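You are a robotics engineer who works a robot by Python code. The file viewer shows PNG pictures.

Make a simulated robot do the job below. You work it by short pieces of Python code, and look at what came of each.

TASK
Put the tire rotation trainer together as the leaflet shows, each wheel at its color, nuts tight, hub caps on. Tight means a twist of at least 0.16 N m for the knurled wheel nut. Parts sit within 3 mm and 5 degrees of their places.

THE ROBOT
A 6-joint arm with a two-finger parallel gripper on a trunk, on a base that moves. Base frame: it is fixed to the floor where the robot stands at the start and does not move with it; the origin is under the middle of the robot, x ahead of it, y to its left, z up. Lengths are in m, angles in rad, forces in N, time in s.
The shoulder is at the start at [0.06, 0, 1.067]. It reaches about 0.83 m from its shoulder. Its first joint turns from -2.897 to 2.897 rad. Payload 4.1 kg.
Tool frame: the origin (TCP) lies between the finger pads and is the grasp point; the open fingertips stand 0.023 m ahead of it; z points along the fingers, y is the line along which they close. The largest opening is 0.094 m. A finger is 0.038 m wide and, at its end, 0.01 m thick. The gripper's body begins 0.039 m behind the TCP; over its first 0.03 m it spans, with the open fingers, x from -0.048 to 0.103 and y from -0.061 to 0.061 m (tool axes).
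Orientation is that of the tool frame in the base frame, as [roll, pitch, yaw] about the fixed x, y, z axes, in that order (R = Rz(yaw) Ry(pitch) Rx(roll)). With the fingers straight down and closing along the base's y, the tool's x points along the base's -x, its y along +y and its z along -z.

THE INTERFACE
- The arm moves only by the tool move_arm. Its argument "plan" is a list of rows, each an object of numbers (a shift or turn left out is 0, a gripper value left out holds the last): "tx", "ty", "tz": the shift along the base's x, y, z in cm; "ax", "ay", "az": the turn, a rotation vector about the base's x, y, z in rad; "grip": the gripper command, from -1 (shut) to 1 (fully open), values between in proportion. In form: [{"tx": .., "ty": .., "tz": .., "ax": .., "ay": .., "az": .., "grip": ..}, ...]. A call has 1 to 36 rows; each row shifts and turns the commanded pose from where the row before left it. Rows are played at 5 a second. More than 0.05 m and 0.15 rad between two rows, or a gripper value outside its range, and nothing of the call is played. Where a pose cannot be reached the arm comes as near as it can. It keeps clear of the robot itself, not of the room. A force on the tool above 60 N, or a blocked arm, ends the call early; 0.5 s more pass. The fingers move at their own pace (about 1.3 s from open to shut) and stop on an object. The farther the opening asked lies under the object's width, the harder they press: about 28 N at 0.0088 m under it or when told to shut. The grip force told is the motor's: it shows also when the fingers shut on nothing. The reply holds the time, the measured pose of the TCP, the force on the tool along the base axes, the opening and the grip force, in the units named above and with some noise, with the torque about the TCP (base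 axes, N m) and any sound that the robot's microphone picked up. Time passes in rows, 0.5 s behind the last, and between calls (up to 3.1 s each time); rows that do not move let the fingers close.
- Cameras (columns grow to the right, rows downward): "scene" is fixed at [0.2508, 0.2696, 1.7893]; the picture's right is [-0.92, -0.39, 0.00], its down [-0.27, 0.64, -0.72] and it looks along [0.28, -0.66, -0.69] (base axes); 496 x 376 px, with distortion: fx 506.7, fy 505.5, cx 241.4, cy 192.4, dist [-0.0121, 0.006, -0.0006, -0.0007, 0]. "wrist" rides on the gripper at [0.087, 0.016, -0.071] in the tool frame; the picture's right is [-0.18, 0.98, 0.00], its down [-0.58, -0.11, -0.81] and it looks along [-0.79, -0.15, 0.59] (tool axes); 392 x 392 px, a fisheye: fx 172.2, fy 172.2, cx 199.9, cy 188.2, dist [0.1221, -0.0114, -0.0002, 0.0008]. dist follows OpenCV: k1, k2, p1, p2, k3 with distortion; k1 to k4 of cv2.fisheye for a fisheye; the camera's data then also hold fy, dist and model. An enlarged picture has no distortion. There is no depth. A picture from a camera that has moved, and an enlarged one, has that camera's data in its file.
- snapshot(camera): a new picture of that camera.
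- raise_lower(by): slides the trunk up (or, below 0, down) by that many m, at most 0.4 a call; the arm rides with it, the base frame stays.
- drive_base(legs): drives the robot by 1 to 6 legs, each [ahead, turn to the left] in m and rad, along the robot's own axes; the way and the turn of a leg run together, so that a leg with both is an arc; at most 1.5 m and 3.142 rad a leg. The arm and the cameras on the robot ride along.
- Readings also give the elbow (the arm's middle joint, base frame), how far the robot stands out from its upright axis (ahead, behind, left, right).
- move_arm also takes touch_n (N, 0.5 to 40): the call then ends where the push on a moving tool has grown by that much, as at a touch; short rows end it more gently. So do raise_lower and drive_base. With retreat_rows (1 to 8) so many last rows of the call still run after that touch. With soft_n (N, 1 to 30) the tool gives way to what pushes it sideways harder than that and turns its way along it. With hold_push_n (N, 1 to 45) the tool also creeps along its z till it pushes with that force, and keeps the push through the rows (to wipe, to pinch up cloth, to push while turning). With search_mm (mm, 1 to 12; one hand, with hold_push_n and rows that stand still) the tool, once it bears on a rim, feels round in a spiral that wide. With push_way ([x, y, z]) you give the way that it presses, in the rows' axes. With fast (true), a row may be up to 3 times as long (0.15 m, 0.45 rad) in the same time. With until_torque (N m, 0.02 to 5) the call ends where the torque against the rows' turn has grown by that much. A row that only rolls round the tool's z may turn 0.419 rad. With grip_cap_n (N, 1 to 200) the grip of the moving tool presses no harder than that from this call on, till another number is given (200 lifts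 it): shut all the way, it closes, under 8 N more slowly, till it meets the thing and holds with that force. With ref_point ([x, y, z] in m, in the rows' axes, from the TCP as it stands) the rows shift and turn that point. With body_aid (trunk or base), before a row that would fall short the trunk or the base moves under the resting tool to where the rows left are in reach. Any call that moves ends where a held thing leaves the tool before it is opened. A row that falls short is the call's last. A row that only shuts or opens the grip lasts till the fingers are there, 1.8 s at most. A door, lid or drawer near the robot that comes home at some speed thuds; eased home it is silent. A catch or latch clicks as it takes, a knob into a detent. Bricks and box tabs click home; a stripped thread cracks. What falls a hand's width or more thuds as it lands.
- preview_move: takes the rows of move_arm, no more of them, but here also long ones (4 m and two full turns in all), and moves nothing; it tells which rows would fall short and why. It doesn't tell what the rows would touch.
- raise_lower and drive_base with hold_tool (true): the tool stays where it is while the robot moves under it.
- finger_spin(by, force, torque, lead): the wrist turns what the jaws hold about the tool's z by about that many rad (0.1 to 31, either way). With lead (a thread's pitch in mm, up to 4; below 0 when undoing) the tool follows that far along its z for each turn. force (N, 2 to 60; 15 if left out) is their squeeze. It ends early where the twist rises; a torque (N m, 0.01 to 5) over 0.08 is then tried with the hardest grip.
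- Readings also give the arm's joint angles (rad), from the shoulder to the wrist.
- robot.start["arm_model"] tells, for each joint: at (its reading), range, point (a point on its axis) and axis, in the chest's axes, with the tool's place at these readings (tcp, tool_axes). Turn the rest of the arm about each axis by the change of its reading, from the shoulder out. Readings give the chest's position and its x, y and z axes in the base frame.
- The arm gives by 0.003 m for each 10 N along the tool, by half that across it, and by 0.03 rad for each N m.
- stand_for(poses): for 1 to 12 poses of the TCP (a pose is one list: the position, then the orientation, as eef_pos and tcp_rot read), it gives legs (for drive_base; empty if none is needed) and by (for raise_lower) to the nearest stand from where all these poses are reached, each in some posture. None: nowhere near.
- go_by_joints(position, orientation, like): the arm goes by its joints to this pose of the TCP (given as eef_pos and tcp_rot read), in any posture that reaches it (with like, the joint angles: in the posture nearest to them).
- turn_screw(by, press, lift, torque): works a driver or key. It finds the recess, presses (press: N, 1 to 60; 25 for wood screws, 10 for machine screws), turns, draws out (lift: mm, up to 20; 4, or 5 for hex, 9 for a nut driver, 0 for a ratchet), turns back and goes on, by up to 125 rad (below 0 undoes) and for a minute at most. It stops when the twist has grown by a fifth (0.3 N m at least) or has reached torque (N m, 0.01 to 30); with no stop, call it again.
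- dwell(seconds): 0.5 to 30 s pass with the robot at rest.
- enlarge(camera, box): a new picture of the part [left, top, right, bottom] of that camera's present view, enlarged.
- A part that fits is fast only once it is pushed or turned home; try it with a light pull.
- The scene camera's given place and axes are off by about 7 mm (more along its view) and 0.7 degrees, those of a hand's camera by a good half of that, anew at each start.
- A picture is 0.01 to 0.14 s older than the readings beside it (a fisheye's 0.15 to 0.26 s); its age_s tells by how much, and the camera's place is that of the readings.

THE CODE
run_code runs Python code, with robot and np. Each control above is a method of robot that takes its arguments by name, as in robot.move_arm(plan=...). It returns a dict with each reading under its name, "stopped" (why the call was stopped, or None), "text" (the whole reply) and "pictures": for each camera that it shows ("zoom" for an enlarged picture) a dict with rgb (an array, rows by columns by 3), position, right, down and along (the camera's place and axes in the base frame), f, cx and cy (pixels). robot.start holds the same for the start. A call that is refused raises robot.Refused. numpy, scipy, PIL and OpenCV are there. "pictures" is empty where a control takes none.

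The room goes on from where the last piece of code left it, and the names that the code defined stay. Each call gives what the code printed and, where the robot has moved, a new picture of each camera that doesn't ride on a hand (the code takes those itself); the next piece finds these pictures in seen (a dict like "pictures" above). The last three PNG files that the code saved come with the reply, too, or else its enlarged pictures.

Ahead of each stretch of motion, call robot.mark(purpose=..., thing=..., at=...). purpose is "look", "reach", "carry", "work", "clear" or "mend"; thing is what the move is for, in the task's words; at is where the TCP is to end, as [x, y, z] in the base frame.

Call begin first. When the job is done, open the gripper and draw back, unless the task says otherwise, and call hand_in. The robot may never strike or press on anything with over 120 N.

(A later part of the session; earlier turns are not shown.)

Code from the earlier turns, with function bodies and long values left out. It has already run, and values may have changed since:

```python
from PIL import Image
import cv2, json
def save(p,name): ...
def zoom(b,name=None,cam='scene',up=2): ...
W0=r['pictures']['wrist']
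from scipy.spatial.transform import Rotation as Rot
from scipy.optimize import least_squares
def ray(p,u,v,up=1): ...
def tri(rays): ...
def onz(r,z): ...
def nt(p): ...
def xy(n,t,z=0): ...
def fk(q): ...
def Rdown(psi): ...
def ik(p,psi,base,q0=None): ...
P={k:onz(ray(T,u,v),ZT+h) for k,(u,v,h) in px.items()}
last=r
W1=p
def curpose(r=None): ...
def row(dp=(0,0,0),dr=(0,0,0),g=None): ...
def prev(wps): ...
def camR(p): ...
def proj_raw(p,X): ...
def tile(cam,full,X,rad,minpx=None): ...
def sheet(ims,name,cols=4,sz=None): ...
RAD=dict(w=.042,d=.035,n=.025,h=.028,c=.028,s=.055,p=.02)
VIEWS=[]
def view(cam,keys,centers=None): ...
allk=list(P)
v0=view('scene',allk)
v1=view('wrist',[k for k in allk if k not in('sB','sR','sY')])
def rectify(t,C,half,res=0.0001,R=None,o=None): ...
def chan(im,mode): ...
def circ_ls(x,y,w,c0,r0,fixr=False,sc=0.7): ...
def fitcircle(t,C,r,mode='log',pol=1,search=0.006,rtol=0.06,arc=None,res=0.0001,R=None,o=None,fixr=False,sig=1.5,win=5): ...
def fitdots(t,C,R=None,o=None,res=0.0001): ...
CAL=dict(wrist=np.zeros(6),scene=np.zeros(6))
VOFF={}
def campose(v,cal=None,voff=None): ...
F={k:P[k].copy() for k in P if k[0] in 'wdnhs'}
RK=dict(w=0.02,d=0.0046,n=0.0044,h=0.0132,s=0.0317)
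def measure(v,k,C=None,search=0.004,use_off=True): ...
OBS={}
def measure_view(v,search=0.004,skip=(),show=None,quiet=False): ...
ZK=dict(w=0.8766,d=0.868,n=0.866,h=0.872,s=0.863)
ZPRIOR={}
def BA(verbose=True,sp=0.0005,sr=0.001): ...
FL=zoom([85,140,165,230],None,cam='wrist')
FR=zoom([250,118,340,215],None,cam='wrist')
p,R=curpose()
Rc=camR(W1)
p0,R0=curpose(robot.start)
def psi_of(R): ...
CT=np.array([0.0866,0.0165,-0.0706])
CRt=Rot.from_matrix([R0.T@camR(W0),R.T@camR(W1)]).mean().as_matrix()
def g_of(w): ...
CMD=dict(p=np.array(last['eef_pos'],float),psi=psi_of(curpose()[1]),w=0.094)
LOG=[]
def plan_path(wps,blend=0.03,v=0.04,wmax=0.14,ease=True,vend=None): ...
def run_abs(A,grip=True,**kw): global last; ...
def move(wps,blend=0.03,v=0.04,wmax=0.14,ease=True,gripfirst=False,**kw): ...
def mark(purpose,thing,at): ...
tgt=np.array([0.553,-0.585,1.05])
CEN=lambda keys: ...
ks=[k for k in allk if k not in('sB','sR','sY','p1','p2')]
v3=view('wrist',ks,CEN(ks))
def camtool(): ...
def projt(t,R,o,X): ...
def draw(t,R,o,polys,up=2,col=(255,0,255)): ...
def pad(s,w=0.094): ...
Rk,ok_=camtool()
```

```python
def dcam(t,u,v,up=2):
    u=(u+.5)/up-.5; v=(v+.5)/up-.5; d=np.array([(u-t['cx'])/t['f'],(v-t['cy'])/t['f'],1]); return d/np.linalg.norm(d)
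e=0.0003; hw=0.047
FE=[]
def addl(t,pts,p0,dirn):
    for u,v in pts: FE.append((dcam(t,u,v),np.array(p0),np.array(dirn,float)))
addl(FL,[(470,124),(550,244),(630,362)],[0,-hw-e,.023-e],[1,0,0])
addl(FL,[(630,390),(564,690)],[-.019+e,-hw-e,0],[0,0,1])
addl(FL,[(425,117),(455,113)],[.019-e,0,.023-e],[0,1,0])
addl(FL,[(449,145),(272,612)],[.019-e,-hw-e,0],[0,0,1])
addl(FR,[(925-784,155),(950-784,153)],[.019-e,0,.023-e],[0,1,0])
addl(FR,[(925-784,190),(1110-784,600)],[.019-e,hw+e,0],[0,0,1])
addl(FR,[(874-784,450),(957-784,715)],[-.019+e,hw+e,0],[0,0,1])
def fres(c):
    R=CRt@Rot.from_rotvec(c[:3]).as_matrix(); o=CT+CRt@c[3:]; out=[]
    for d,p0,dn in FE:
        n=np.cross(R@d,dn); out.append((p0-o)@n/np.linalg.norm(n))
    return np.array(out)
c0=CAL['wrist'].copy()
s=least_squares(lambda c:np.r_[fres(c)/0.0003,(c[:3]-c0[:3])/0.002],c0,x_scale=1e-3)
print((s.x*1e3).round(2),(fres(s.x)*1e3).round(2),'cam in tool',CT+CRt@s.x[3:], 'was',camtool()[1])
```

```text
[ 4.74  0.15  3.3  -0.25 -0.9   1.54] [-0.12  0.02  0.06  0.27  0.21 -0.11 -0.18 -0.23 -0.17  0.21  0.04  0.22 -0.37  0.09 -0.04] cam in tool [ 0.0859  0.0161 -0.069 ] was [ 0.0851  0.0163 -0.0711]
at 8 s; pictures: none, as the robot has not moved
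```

```python
import inspect
OBS.pop((2,'d4'),None);OBS.pop((2,'n1'),None)
def BA(verbose=True,sp=0.0005,sr=0.0014):
    keys=sorted({k for _,k in OBS}); kinds=sorted({k[0] for k in keys}); wv=sorted({i for i,_ in OBS if VIEWS[i]['cam']=='wrist'})
    nk=len(keys); ob=list(OBS.items()); vi=sorted({i for i,_ in OBS})
    oi=np.array([vi.index(i) for (i,k),m in ob]); ok_=np.array([keys.index(k) for (i,k),m in ob]); D=np.array([m['d'] for _,m in ob]); ANG=np.array([m['ang'] for _,m in ob])
    kk=np.array([kinds.index(k[0]) for k in keys]); SG=np.array([m.get('sg',0.00006 if k[0] in'ws' else 0.0001) for (i,k),m in ob])
    R0=np.array([camR(VIEWS[i]['full']) for i in vi]); O0=np.array([VIEWS[i]['full']['position'] for i in vi]); isw=np.array([i in wv for i in vi])
    x0=np.r_[CAL['wrist'],CAL['scene'],np.ravel([F[k][:2] for k in keys]),[ZK[k] for k in kinds],[RK[k] for k in kinds],np.ravel([VOFF.get(i,np.zeros(6)) for i in wv])]
    a0=12+2*nk; a1=a0+len(kinds); a2=a1+len(kinds)
    def res(x,full=False):
        X=np.c_[x[12:a0].reshape(-1,2),x[a0:a1][kk]]
        c=np.where(isw[:,None],x[:6],x[6:12]); f=np.zeros((len(vi),6)); f[isw]=x[a2:].reshape(-1,6)
        Os=O0+np.einsum('nij,nj->ni',R0,c[:,3:])+f[:,3:]; Rs=Rot.from_rotvec(f[:,:3]).as_matrix()@R0@Rot.from_rotvec(c[:,:3]).as_matrix()
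        Rs=Rs[oi];Os=Os[oi]; dw=np.einsum('nij,nj->ni',Rs,D); V=X[ok_]-Os
        e=np.cross(dw,V); er=ANG*np.linalg.norm(V,axis=1)-x[a1:a2][kk][ok_]
        if full: return e,er
        pr=np.r_[x[:3]/0.005,x[3:6]/0.003,x[6:9]/0.009,x[9:12]/0.007,(x[a2:].reshape(-1,6)/np.r_[[sr]*3,[sp]*3]).ravel(),[(x[a0+kinds.index(k)]-z)/s for k,(z,s) in ZPRIOR.items() if k in kinds],fres(x[:6])/FSIG]
        rr=np.r_[(e/SG[:,None]).ravel(),er/SG*1.5]
        return np.r_[np.sign(rr)*np.sqrt(2*9*(np.sqrt(1+rr**2/9)-1)),pr]
    s=least_squares(res,x0,x_scale=1e-3); x=s.x
    CAL['wrist']=x[:6].copy();CAL['scene']=x[6:12].copy()
    for j,k in enumerate(kinds): ZK[k]=x[a0+j]; RK[k]=x[a1+j]
    for k in F: F[k][2]=ZK[k[0]]
    for j,k in enumerate(keys): F[k][:2]=x[12+2*j:14+2*j]
    for j,i in enumerate(wv): VOFF[i]=x[a2+6*j:a2+6*j+6].copy()
    sd=np.sqrt(np.diag(np.linalg.inv(s.jac.T@s.jac))); e,er=res(x,True)
    if verbose:
        print('wrist',(x[:6]*1e3).round(2),'sd',(sd[:6]*1e3).round(2)); print('scene',(x[6:12]*1e3).round(2),'sd',(sd[6:12]*1e3).round(2))
        print('z',{k:round(float(ZK[k]),5) for k in kinds},(sd[a0:a1]*1e3).round(2),'r',{k:round(float(RK[k])*1e3,2) for k in kinds},'xy sd',(sd[12:14]*1e3).round(2))
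        for i in wv[-6:]: print(' view',i,(VOFF[i]*1e3).round(2))
        en=np.linalg.norm(e,axis=1)*1e3; print('rms',en.mean().round(3),[(ob[j][0],round(float(en[j]),2)) for j in np.argsort(-en)[:5]])
FSIG=0.001
BA()
def vp(v): return campose(v,voff=VOFF.get(v['id']))
def circ3(C,r,a=None):
    a=np.linspace(0,2*np.pi,90) if a is None else a
    return np.array(C)+r*np.c_[np.cos(a),np.sin(a),0*a]
def coax(v,k,r,z0,mode,pol,arc=None,search=0.004,rtol=0.04,res=0.0001,ax=None):
    """circle coaxial with feature k: returns its height and radius"""
    R,o=vp(v); A=F[k] if ax is None else ax
    m=fitcircle(v['tiles'][k],[*A[:2],z0],r,mode,pol,search=search,rtol=rtol,arc=arc,R=R,o=o,res=res)
    d=R@m['d']; s=(A[:2]-o[:2])@d[:2]/(d[:2]@d[:2]); X=o+s*d
    return round(X[2],5),round(m['ang']*s*1e3,2),((X-A)[:2]*1e3).round(2),m['inl']
for k in ['d1','d2','d3','d4']:
    print(k,'flange',coax(v0,k,0.0237,ZK['d']-0.008,'gray',1,arc=(0,1.5),search=.003),'hub',coax(v0,k,0.0118,ZK['d'],'log',1,arc=(0,1.5),search=.001))
ims=[]
R,o=vp(v0)
for k in ['d3','d4']:
    c=F[k]; ims.append(draw(v0['tiles'][k],R,o,[circ3(c,.0118),circ3(c-[0,0,.009],.0118),circ3(c-[0,0,.009],.0236),circ3(c-[0,0,.015],.0236)]))
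for k in ['sB','sG']:
    c=F[k]; ims.append(draw(v0['tiles'][k],R,o,[circ3(c,.0157),circ3(c+[0,0,.006],.0157),circ3(c+[0,0,.006],.004),circ3(c+[0,0,.052],.004),circ3(c+[0,0,.055],.003)]))
sheet(ims,'l1.png',cols=2)
```

```text
wrist [ 4.34 -1.28  2.55 -0.04 -0.88  1.39] sd [1.44 2.89 2.48 0.53 0.56 0.89]
scene [-5.05 -1.54 -3.08  2.67  3.14  0.83] sd [1.06 2.57 2.61 3.17 1.41 4.02]
z {'d': 0.87019, 'h': 0.87381, 'n': 0.86829, 's': 0.86445, 'w': 0.87634} [1.6  1.58 1.63 1.62 1.58] r {'d': 4.52, 'h': 13.08, 'n': 4.38, 's': 31.43, 'w': 19.71} xy sd [1.19 1.77]
 view 1 [-0.62  1.99 -1.97 -0.05  0.14 -0.08]
 view 3 [ 1.25 -1.6   1.77  0.07 -0.15  0.09]
rms 0.025 [((3, 'd4'), 0.07), ((0, 'h1'), 0.05), ((3, 'n2'), 0.05), ((3, 'h1'), 0.05), ((3, 'd3'), 0.04)]
d1 flange (np.float64(0.86154), np.float64(24.01), array([-0.08, -0.02]), 0.45) hub (np.float64(0.87013), np.float64(12.03), array([-0.01, -0.  ]), 0.95)
d2 flange (np.float64(0.86206), np.float64(23.46), array([-0.23, -0.04]), 0.51) hub (np.float64(0.8701), np.float64(12.03), array([-0.02, -0.  ]), 0.99)
d3 flange (np.float64(0.86548), np.float64(24.47), array([-0.26, -0.05]), 0.53) hub (np.float64(0.87009), np.float64(12.07), array([0.04, 0.01]), 0.94)
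d4 flange (np.float64(0.86223), np.float64(23.18), array([-0.04, -0.01]), 0.74) hub (np.float64(0.87002), np.float64(12.1), array([-0.01, -0.  ]), 0.97)
at 8 s; pictures: l1.png
```

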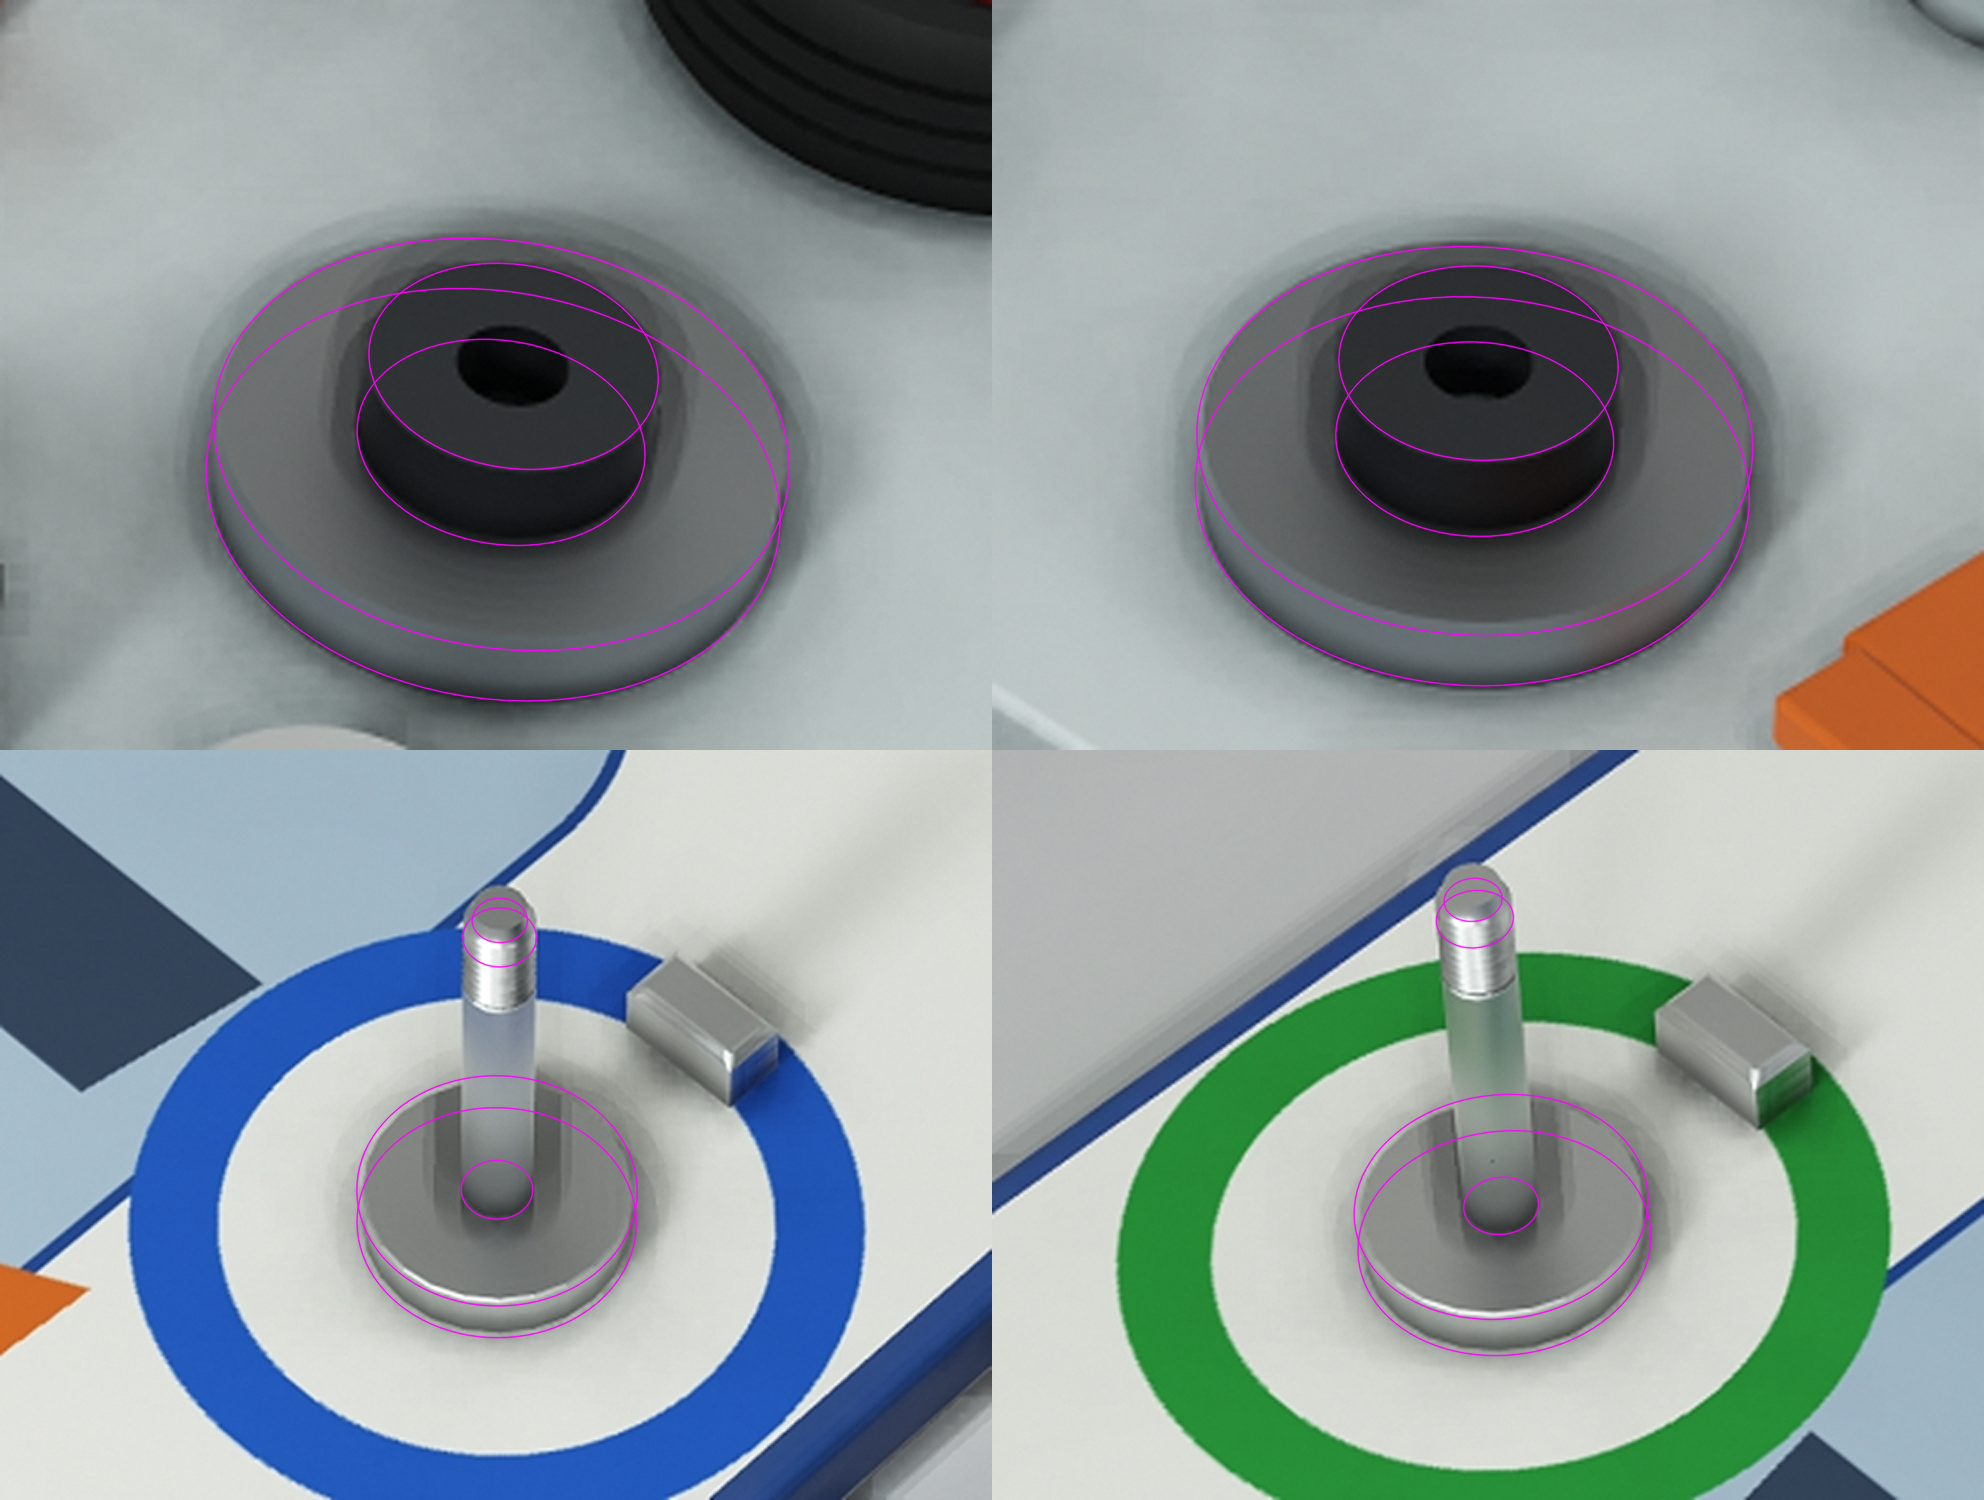

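```python
bd=F['sG']-F['sB']+F['sY']-F['sR']; bt=F['sR']-F['sB']+F['sY']-F['sG']
THB=np.arctan2(bt[1],bt[0])-np.pi/2; print('board',np.degrees([np.arctan2(bd[1],bd[0]),THB]),np.linalg.norm(bd)/2,np.linalg.norm(bt)/2)
c=F['d4']
move([([c[0],c[1],0.97],-0.38,0.042),([c[0],c[1],0.92],None,None)],gripfirst=True)
ks=['d4','h1','h2','wG','wY','d1','d2','c3','c4','c1','c2','n1','sG','n2','n3','wR']
v4=view('wrist',ks,CEN(ks))
Image.fromarray(v4['full']['rgb']).resize((980,980),Image.LANCZOS).save('l2.png')
measure_view(v4,0.004,show='l1.png')
BA()
```

```text
board [-20.9924 -20.9736] 0.15722395001567255 0.23188422303250109
t=10.0 rows=6 pos=[ 0.5601 -0.6242  0.92  ] -cmd=[ 0.7 -0.8  0. ] rot=[-5.  3. -4.] F=[-0.2, 0.3, -0.6] T=[0.01, -0.01, 0.02] w=0.0426 gf=0.1 stop=None
    ["joints allow a turn about the tool's z of: [3.142, -2.793]"]
4 d4 [ 2.39 -2.11] r 4.69 inl 0.79 
4 h1 [-0.77 -1.24] r 13.31 inl 0.23 BAD
4 h2 [ 1.9  -4.25] r 13.38 inl 0.82 
4 wG none
4 wY [ 2.15 -6.6 ] r 20.15 inl 1.0 
4 d1 [ 0.93 -2.53] r 4.49 inl 0.25 BAD
4 d2 [-0.71  3.43] r 4.54 inl 0.34 BAD
4 n1 [ 3.23 -4.48] r 3.82 inl 0.24 BAD
4 wR none
wrist [ 3.69 -1.37  1.93  0.09 -0.91  1.45] sd [1.39 2.77 2.38 0.52 0.55 0.87]
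scene [-3.77 -1.44 -3.81  2.84  3.25  6.5 ] sd [0.97 2.4  2.55 3.03 1.29 2.77]
z {'d': 0.87256, 'h': 0.87605, 'n': 0.87076, 's': 0.86646, 'w': 0.87868} [1.1  1.09 1.14 1.12 1.1 ] r {'d': 4.5, 'h': 13.01, 'n': 4.35, 's': 31.25, 'w': 19.6} xy sd [1.06 1.17]
 view 1 [-1.34  1.7  -1.73  0.09 -0.3  -0.09]
 view 3 [ 0.58 -1.74  2.03  0.27 -0.42  0.89]
 view 4 [ 1.17  0.68 -0.26 -0.35  0.73 -0.77]
rms 0.026 [((0, 'h1'), 0.06), ((3, 'd4'), 0.06), ((3, 'n2'), 0.06), ((3, 'h1'), 0.05), ((0, 'd4'), 0.05)]
at 10 s; pictures: scene, l2.png, l1.png
```

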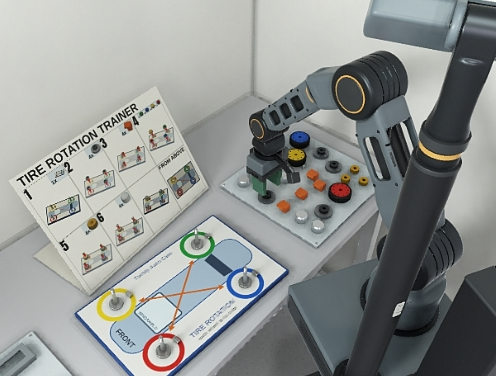

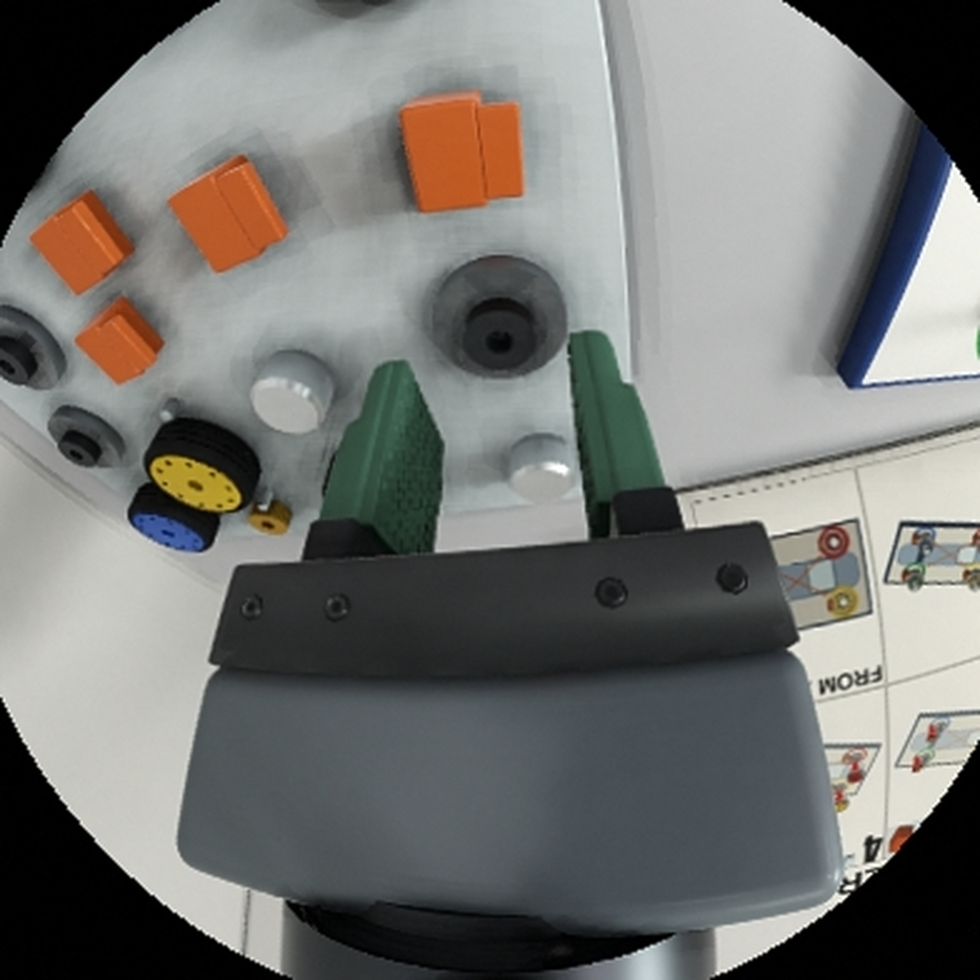

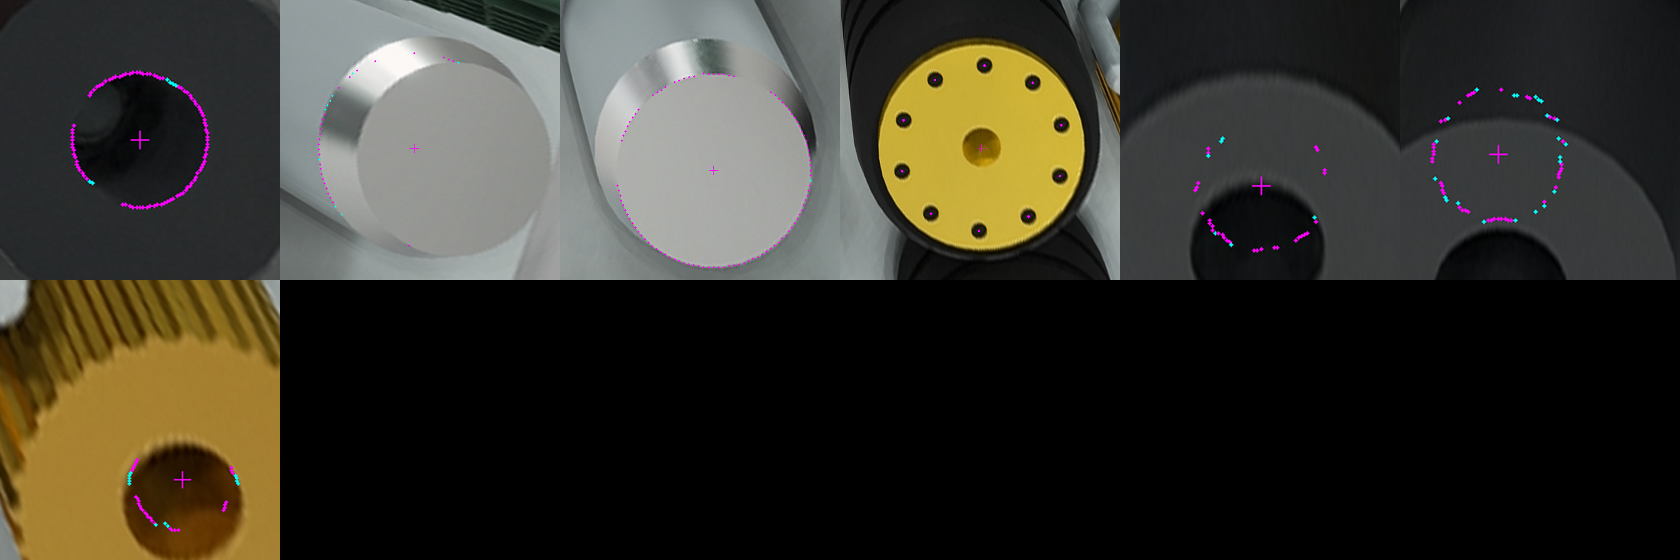

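```python
measure_view(v4,0.003,show='l1.png',skip=('wG','wR'))
BA()
for v in (v1,v3):
    measure_view(v,0.002,quiet=True,skip=('d1',) if v is v1 else ('wB','wY','n1'))
BA()
R,o=vp(v4); Rk,ok_=camtool(); Rt=R@Rk.T; pt=o-Rt@ok_
print('tcp by vision',pt,'read',last['eef_pos'],'cmd',CMD['p'],'tilt',Rot.from_matrix(Rt@Rdown(CMD['psi']).T).as_rotvec())
print('disc in tool',Rt.T@(F['d4']-pt),F['d4'])
sheet([v4['tiles']['d4'],v3['tiles']['d4'],v3['tiles']['d3']],'l2.png',cols=3,sz=600)
```

```text
4 d4 [0.03 0.  ] r 4.56 inl 0.79 
4 h1 [0.58 0.07] r 13.06 inl 0.82 
4 h2 [-0.03 -0.05] r 13.01 inl 0.83 
4 wY [0.01 0.  ] r 19.56 inl 1.0 
4 d1 [-0.14  0.66] r 4.41 inl 0.94 
4 d2 [-0.12  0.15] r 4.51 inl 1.0 
4 n1 [-0.12  0.46] r 4.34 inl 1.0 
wrist [ 3.62 -2.04  1.71  0.18 -0.93  1.51] sd [1.22 2.72 2.3  0.52 0.55 0.87]
scene [-4.03 -1.24 -3.61  2.72  2.77  7.86] sd [0.91 2.39 2.5  3.02 1.22 2.71]
z {'d': 0.87293, 'h': 0.87657, 'n': 0.87113, 's': 0.86693, 'w': 0.87914} [1.08 1.07 1.12 1.09 1.08] r {'d': 4.49, 'h': 12.99, 'n': 4.35, 's': 31.21, 'w': 19.57} xy sd [1.05 1.13]
 view 1 [-0.81  1.48 -1.63  0.08 -0.39 -0.1 ]
 view 3 [ 1.23 -1.94  2.13  0.2  -0.41  1.05]
 view 4 [-0.11  0.73 -0.48 -0.28  0.82 -0.91]
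rms 0.032 [((4, 'h1'), 0.09), ((4, 'd1'), 0.09), ((4, 'n1'), 0.08), ((3, 'd4'), 0.08), ((0, 'h1'), 0.07)]
wrist [ 3.37 -2.16  1.67  0.19 -0.96  1.51] sd [1.21 2.72 2.3  0.52 0.55 0.87]
scene [-3.83 -1.22 -3.58  2.72  2.98  7.95] sd [0.91 2.39 2.5  3.02 1.21 2.71]
z {'d': 0.87298, 'h': 0.8766, 'n': 0.8712, 's': 0.86693, 'w': 0.87918} [1.08 1.07 1.12 1.09 1.08] r {'d': 4.49, 'h': 12.99, 'n': 4.34, 's': 31.21, 'w': 19.55} xy sd [1.05 1.13]
 view 1 [-0.83  1.4  -1.65  0.06 -0.35 -0.12]
 view 3 [ 1.2  -1.9   2.15  0.2  -0.4   1.06]
 view 4 [-0.13  0.77 -0.5  -0.26  0.78 -0.9 ]
rms 0.032 [((4, 'h1'), 0.09), ((4, 'd1'), 0.09), ((4, 'n1'), 0.08), ((4, 'd4'), 0.08), ((0, 'd1'), 0.07)]
tcp by vision [ 0.5604 -0.6242  0.9196] read [0.5601, -0.6242, 0.92] cmd [ 0.5594 -0.6234  0.92  ] tilt [-0.0028  0.0047 -0.0039]
disc in tool [0.0013 0.0007 0.0466] [ 0.5593 -0.6232  0.873 ]
at 10 s; pictures: l1.png, l2.png
```

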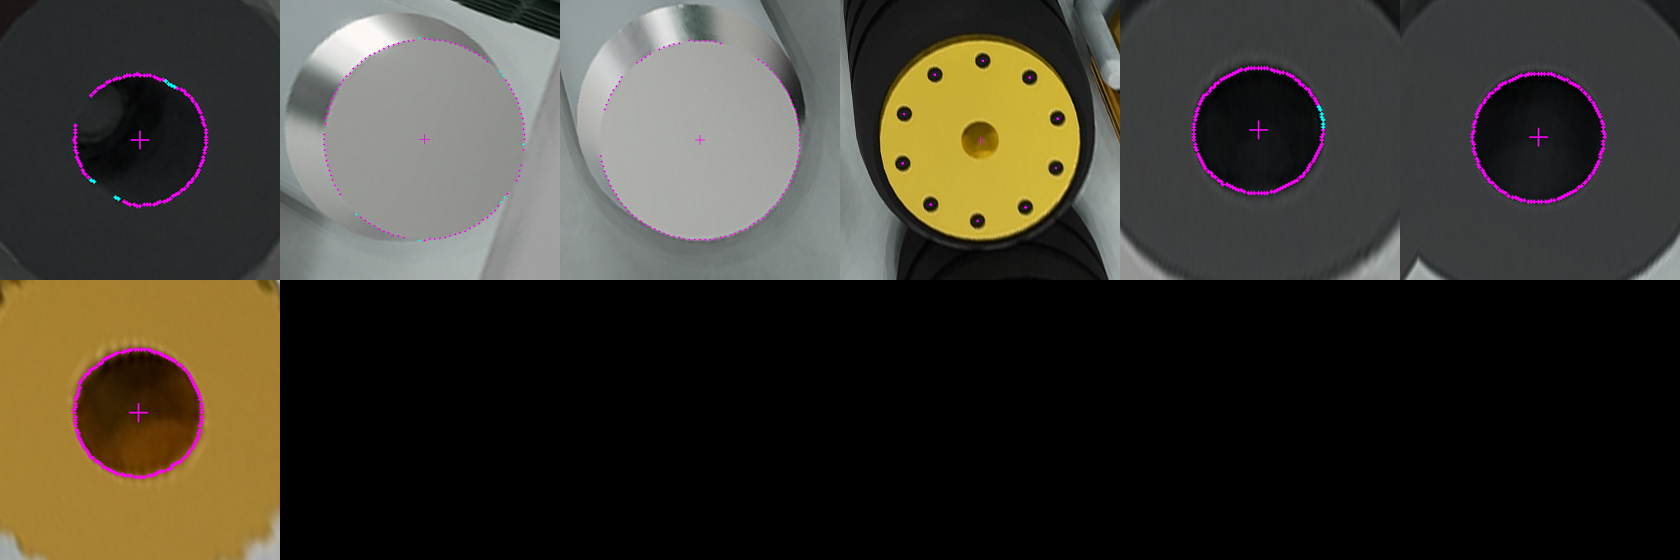

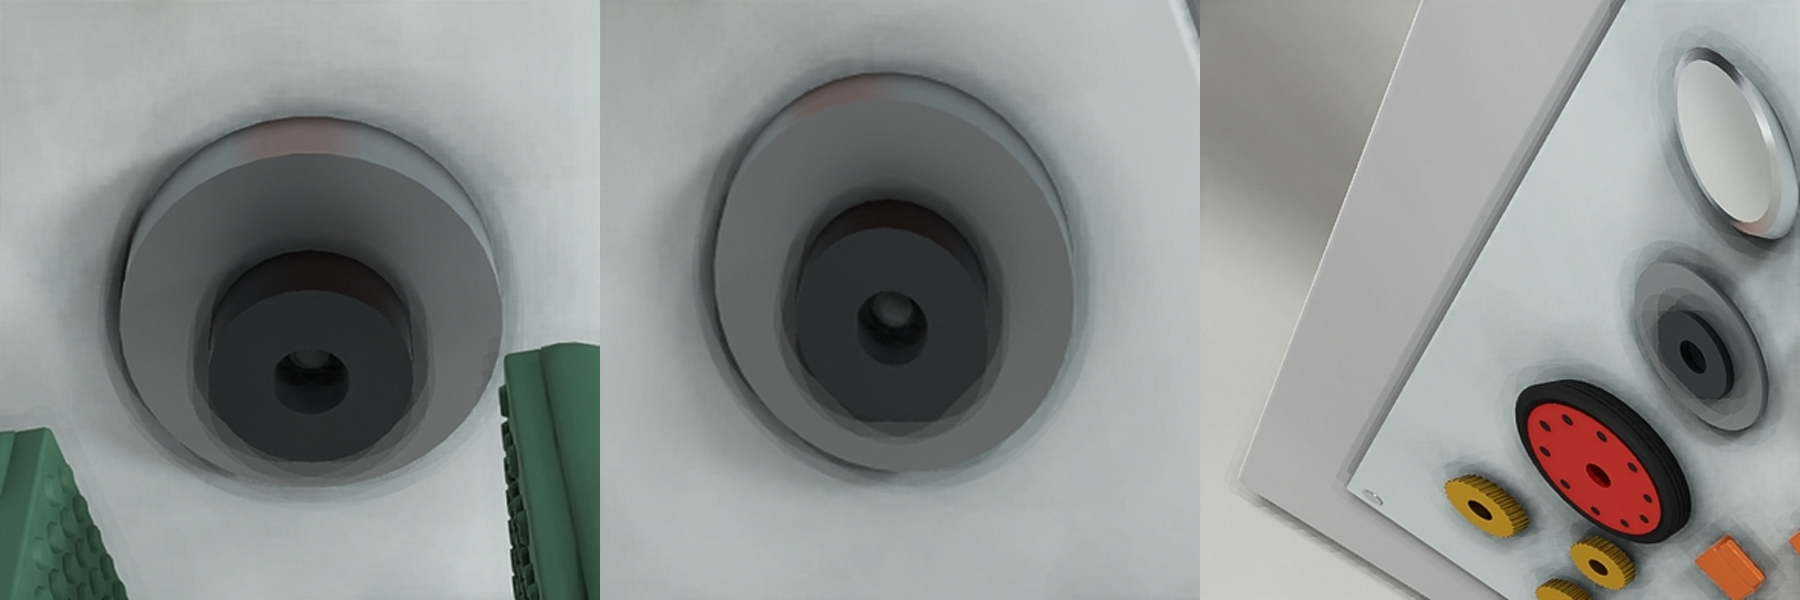

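```python
def grip(w,**kw):
    global last
    r=robot.move_arm(plan=[row(g=g_of(w))],**kw); last=r; CMD['w']=w
    LOG.append((dict(CMD),{k:r[k] for k in r if k!='pictures'}))
    print(f"t={r['time_s']} grip pos={r['eef_pos']} F={r['ft_force']} T={r['wrist_torque']} w={r['grip_width']} gf={r['grasp_force']} stop={r['stopped']}", [l for l in r['text'].split('\n') if 'sound' in l or 'hear' in l])
    return r
d=F['d4']-pt
tg=CMD['p']+[d[0],d[1],d[2]+0.023-0.0063]
move([(tg,None,None)],v=0.012,touch_n=5)
grip(0.0)
def toolpose():
    return curpose()
def snapheld(z,rad=0.03,x=0.0):
    full=robot.snapshot(camera='wrist')['pictures']['wrist']
    R=camR(full)@CRt.T; p=full['position']-R@CT
    return tile('wrist',full,p+R@[x,0,z],rad),full
t,full=snapheld(0.0167,0.03)
sheet([t],'l1.png',sz=800)
S=zoom([235,160,300,215],'l2.png')
```

```text
t=11.6 rows=5 pos=[ 0.5585 -0.6216  0.889 ] -cmd=[ 0.3  0.8 -1.1] rot=[-6.  1. -4.] F=[0.4, -0.1, 0.5] T=[0.0, 0.04, 0.05] w=0.0426 gf=0.1 stop=None
    ["joints allow a turn about the tool's z of: [3.142, -2.793]"]
t=12.6 grip pos=[0.5586, -0.6215, 0.889] F=[-0.7, -0.4, -0.1] T=[-0.03, 0.04, 0.03] w=0.0229 gf=27.9 stop=None []
at 13 s; pictures: scene, l1.png, l2.png
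```

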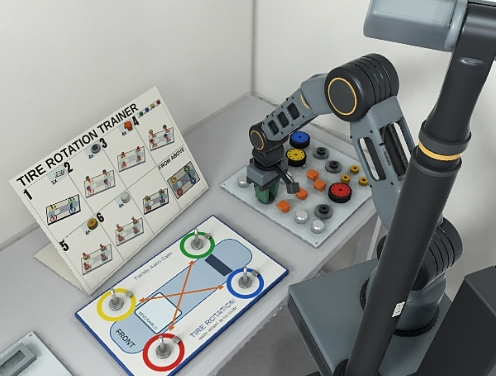

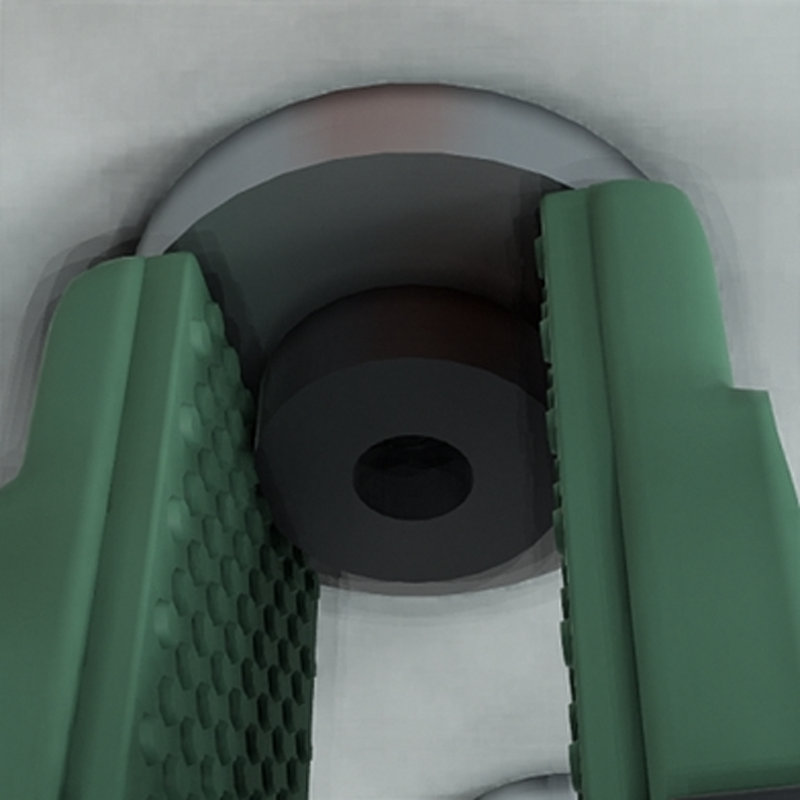

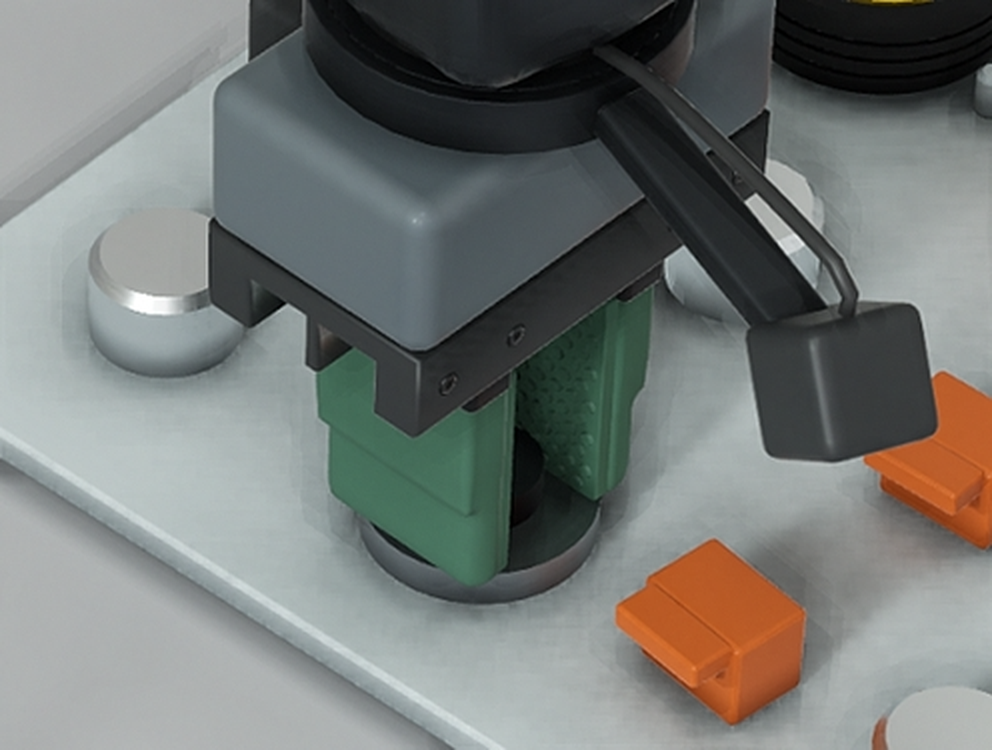

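```python
DH=np.diag([-1.,1,-1])
def camH():
    Rk,ok=camtool(); return DH@Rk,DH@ok
def heldfit(t,C,r,mode,pol,**kw):
    R,o=camH(); m=fitcircle(t,C,r,mode,pol,R=R,o=o,**kw)
    if m: m['Xr']=o+R@m['d']*r/m['ang']
    return m
def showfit(m,n=''): print(n,'X',(m['X']*1e3).round(2),'r',round(m['r']*1e3,2),'by radius',(m['Xr']*1e3).round(2),'inl',m['inl'])
ms=[heldfit(t,[0,0,-0.016],RK['d'],'log',1,search=0.003),
    heldfit(t,[0,0,-0.016],0.012,'log',-1,search=0.003,arc=(np.pi,1.2),rtol=0.04),
    heldfit(t,[0,0,-0.024],0.0236,'log',1,search=0.003,arc=(np.pi,0.7),rtol=0.0,fixr=True)]
for m in ms: showfit(m)
sheet([m['vis'] for m in ms],'l1.png',cols=3,sz=500)
for nm,r_,z0,md,pol,arc in [('hub',.012,ZK['d'],'log',1,(0,1.5)),('flange',.0236,ZK['d']-.008,'log',0,None),('bottom',.0236,ZK['d']-.015,'log',1,(np.pi,1.2))]:
    print(nm,coax(v4,'d4',r_,z0,md,pol,arc=arc,search=0.001,rtol=0.03))
```

```text
X [ -0.13  -0.08 -16.  ] r 4.51 by radius [ -0.5   -0.01 -15.63] inl 1.0
 X [ -0.26  -0.11 -16.  ] r 11.78 by radius [  1.33  -0.42 -17.58] inl 0.86
 X [  0.86  -0.24 -24.  ] r 23.6 by radius [  0.86  -0.24 -24.  ] inl 0.85
hub (np.float64(0.87288), np.float64(12.02), array([-0.04, -0.06]), 0.84)
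flange (np.float64(0.86516), np.float64(22.95), array([-0.04, -0.07]), 0.9416666666666667)
bottom (np.float64(0.85745), np.float64(23.12), array([-0.05, -0.08]), 0.85)
at 13 s; pictures: l1.png
```

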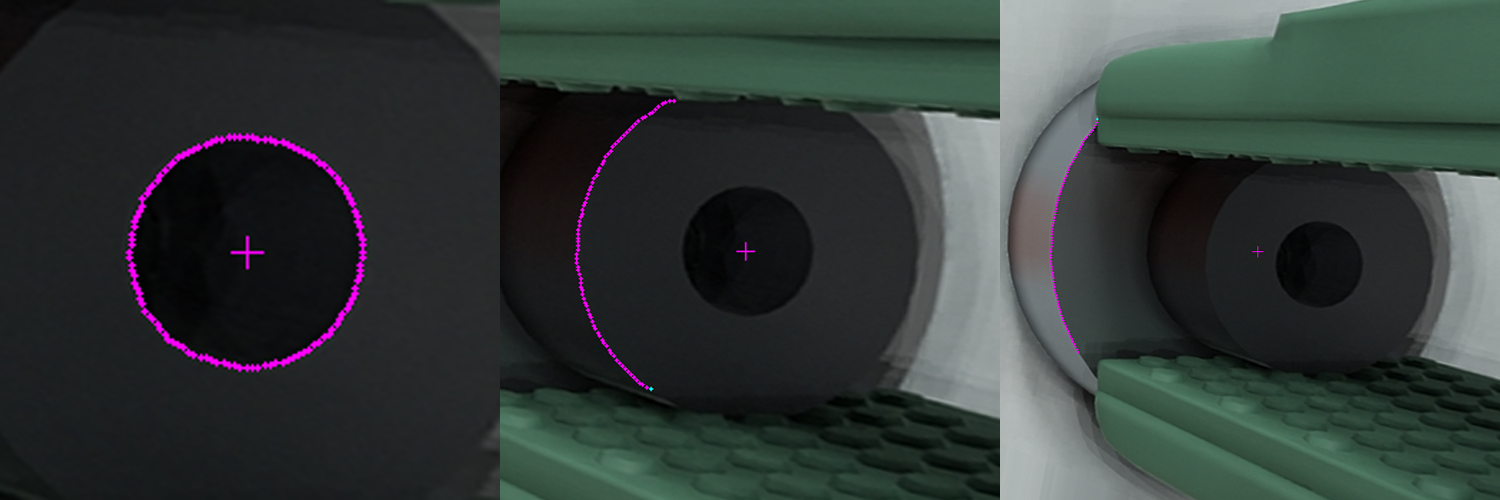

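```python
for v in VIEWS: v['hasd4']=True
HELD=np.array([-0.0002,-0.0001,-0.016])
ZS=lambda: ZK['s']
def Rz(a): return Rot.from_euler('z',a).as_matrix()
s=F['sG']; p=CMD['p']
hov=np.array([s[0],s[1],ZS()+0.057+0.008+0.0315])
mark('carry','brake disc',[s[0],s[1],ZS()+0.006+0.0315])
move([(p+[0,0,0.028],None,None,0),(p+[0,0,0.095],None,None,0.05),([s[0],s[1],0.984],THB,None,0.02),(hov,None,None)])
ks=['sG','sB','sY']
v5=view('wrist',ks,CEN(ks))
Image.fromarray(v5['full']['rgb']).resize((980,980),Image.LANCZOS).save('l2.png')
measure_view(v5,0.004)
t,full=snapheld(0.0167,0.03)
m=heldfit(t,HELD,RK['d'],'log',1,search=0.003); showfit(m)
sheet([v5['tiles']['sG'],t],'l1.png',cols=2,sz=800)
```

```text
t=15.4 rows=11 pos=[ 0.649  -0.4031  0.9635] -cmd=[ 0.8 -0.4  0.1] rot=[ 3. -3. -2.] F=[0.3, 0.5, -0.3] T=[-0.01, 0.0, 0.01] w=0.0229 gf=27.9 stop=None
    ["joints allow a turn about the tool's z of: [2.618, -3.316]"]
5 sG [ 0.89 -0.37] r 31.22 inl 0.72 
5 sY [ 0.63 -0.46] r 31.11 inl 0.75 
 X [ -0.11  -0.08 -16.  ] r 4.51 by radius [ -0.53   0.   -15.58] inl 0.8833333333333333
at 15 s; pictures: scene, l2.png, l1.png
```

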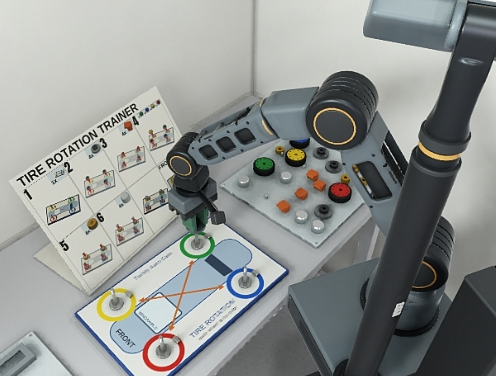

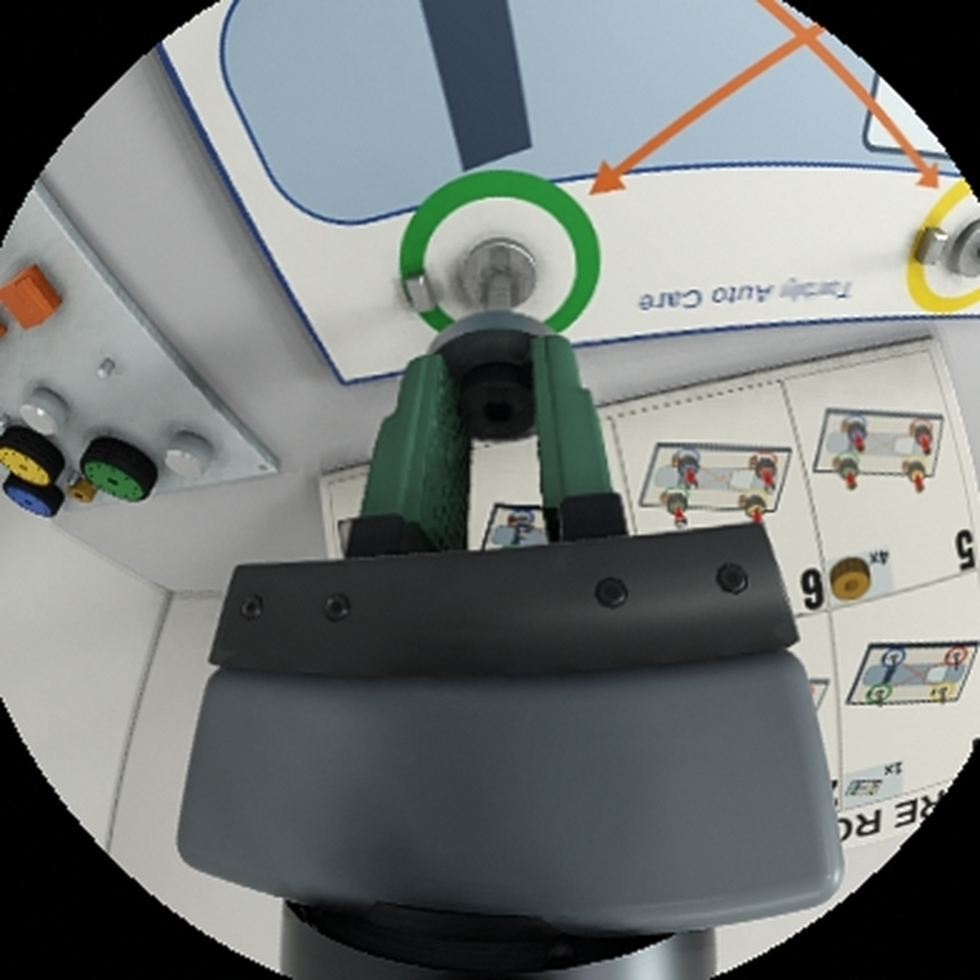

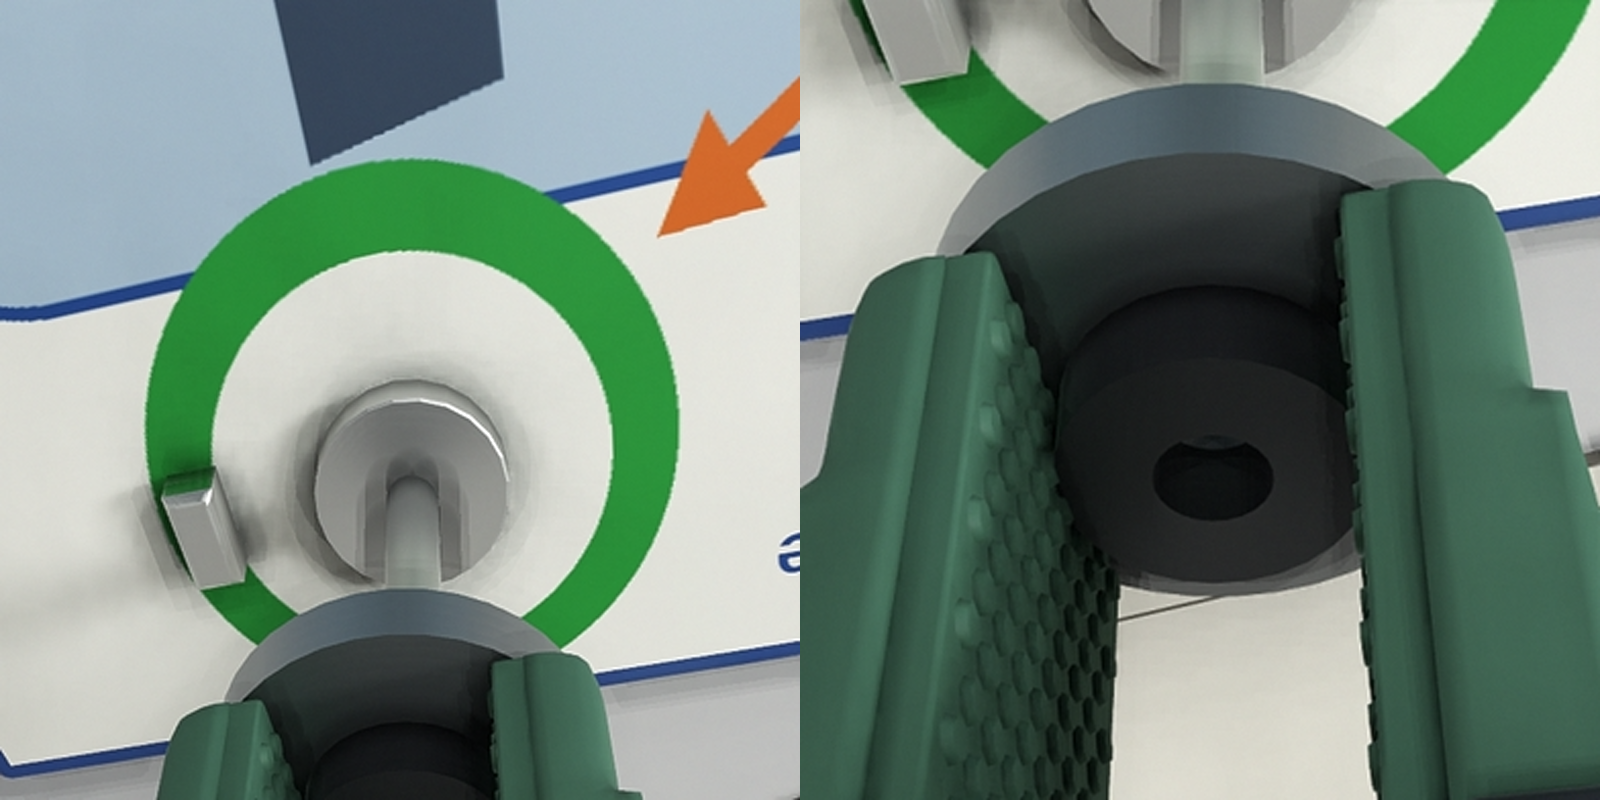

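```python
def addtiles(v,ks):
    C=CEN(ks)
    for k in ks:
        t=tile(v['cam'],v['full'],C[k],RAD.get(k[0],.04))
        if t is not None: v['tiles'][k]=t
addtiles(v5,['wG','h1','h2','wY'])
measure_view(v5,0.003)
BA()
def vtool(v):
    R,o=vp(v); Rk,ok_=camtool(); Rt=R@Rk.T; return o-Rt@ok_,Rt
pt,Rt=vtool(v5)
print('tcp by vision',pt,'read',last['eef_pos'],'cmd',CMD['p'],'tilt',Rot.from_matrix(Rt@Rdown(CMD['psi']).T).as_rotvec())
def shaft(c,o,z0,z1,r):
    d=(c-o)[:2]; d=d/np.linalg.norm(d); n=np.array([-d[1],d[0],0])
    return [np.array([c+s*r*n+[0,0,z0],c+s*r*n+[0,0,z1]]) for s in (1,-1)]
ims=[]
for v in (v0,v1,v3,v5):
    R,o=vp(v); c=F['sG']
    im=draw(v['tiles']['sG'],R,o,[circ3(c,.0152),circ3(c+[0,0,.006],.0152),circ3(c+[0,0,.0565],.003)]+shaft(c,o,.006,.055,.004),up=4)
    uv=(projt(v['tiles']['sG'],R,o,c+[0,0,.026])[0]*4).astype(int); x0=int(np.clip(uv[0]-450,0,im.shape[1]-900)); y0=int(np.clip(uv[1]-450,0,im.shape[0]-900))
    ims.append(im[y0:y0+900,x0:x0+900])
sheet(ims,'l1.png',cols=2)
```

```text
5 sG [ 0.89 -0.37] r 31.22 inl 0.72 
5 sY [ 0.62 -0.48] r 31.11 inl 0.75 
5 wG [ 0.75 -1.  ] r 19.56 inl 1.0 
5 h1 [ 0.88 -0.8 ] r 13.01 inl 0.69 
5 h2 [ 0.71 -0.92] r 13.01 inl 0.78 
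5 wY [ 0.71 -1.4 ] r 19.62 inl 1.0 
wrist [ 3.41 -3.73  3.2   0.44 -0.91  1.34] sd [1.08 1.93 1.52 0.43 0.54 0.85]
scene [-3.72  0.36 -1.96  0.61  3.02  7.62] sd [0.78 1.71 1.59 2.09 1.06 2.11]
z {'d': 0.87303, 'h': 0.87665, 'n': 0.87126, 's': 0.86703, 'w': 0.87924} [0.99 0.98 1.01 0.99 0.99] r {'d': 4.49, 'h': 12.99, 'n': 4.35, 's': 31.21, 'w': 19.56} xy sd [0.9  1.01]
 view 1 [-0.99  1.42 -1.74  0.21 -0.32 -0.08]
 view 3 [ 1.05 -1.83  2.03  0.29 -0.43  1.06]
 view 4 [-0.33  0.81 -0.54 -0.23  0.74 -0.93]
 view 5 [ 0.6  -0.02  0.08 -0.28  0.03 -0.01]
rms 0.034 [((4, 'h1'), 0.1), ((4, 'n1'), 0.08), ((4, 'd1'), 0.08), ((0, 'h1'), 0.08), ((0, 'd1'), 0.08)]
tcp by vision [ 0.649  -0.4038  0.9632] read [0.649, -0.4031, 0.9635] cmd [ 0.6482 -0.4027  0.9634] tilt [ 0.002  -0.0002 -0.003 ]
at 15 s; pictures: l1.png
```

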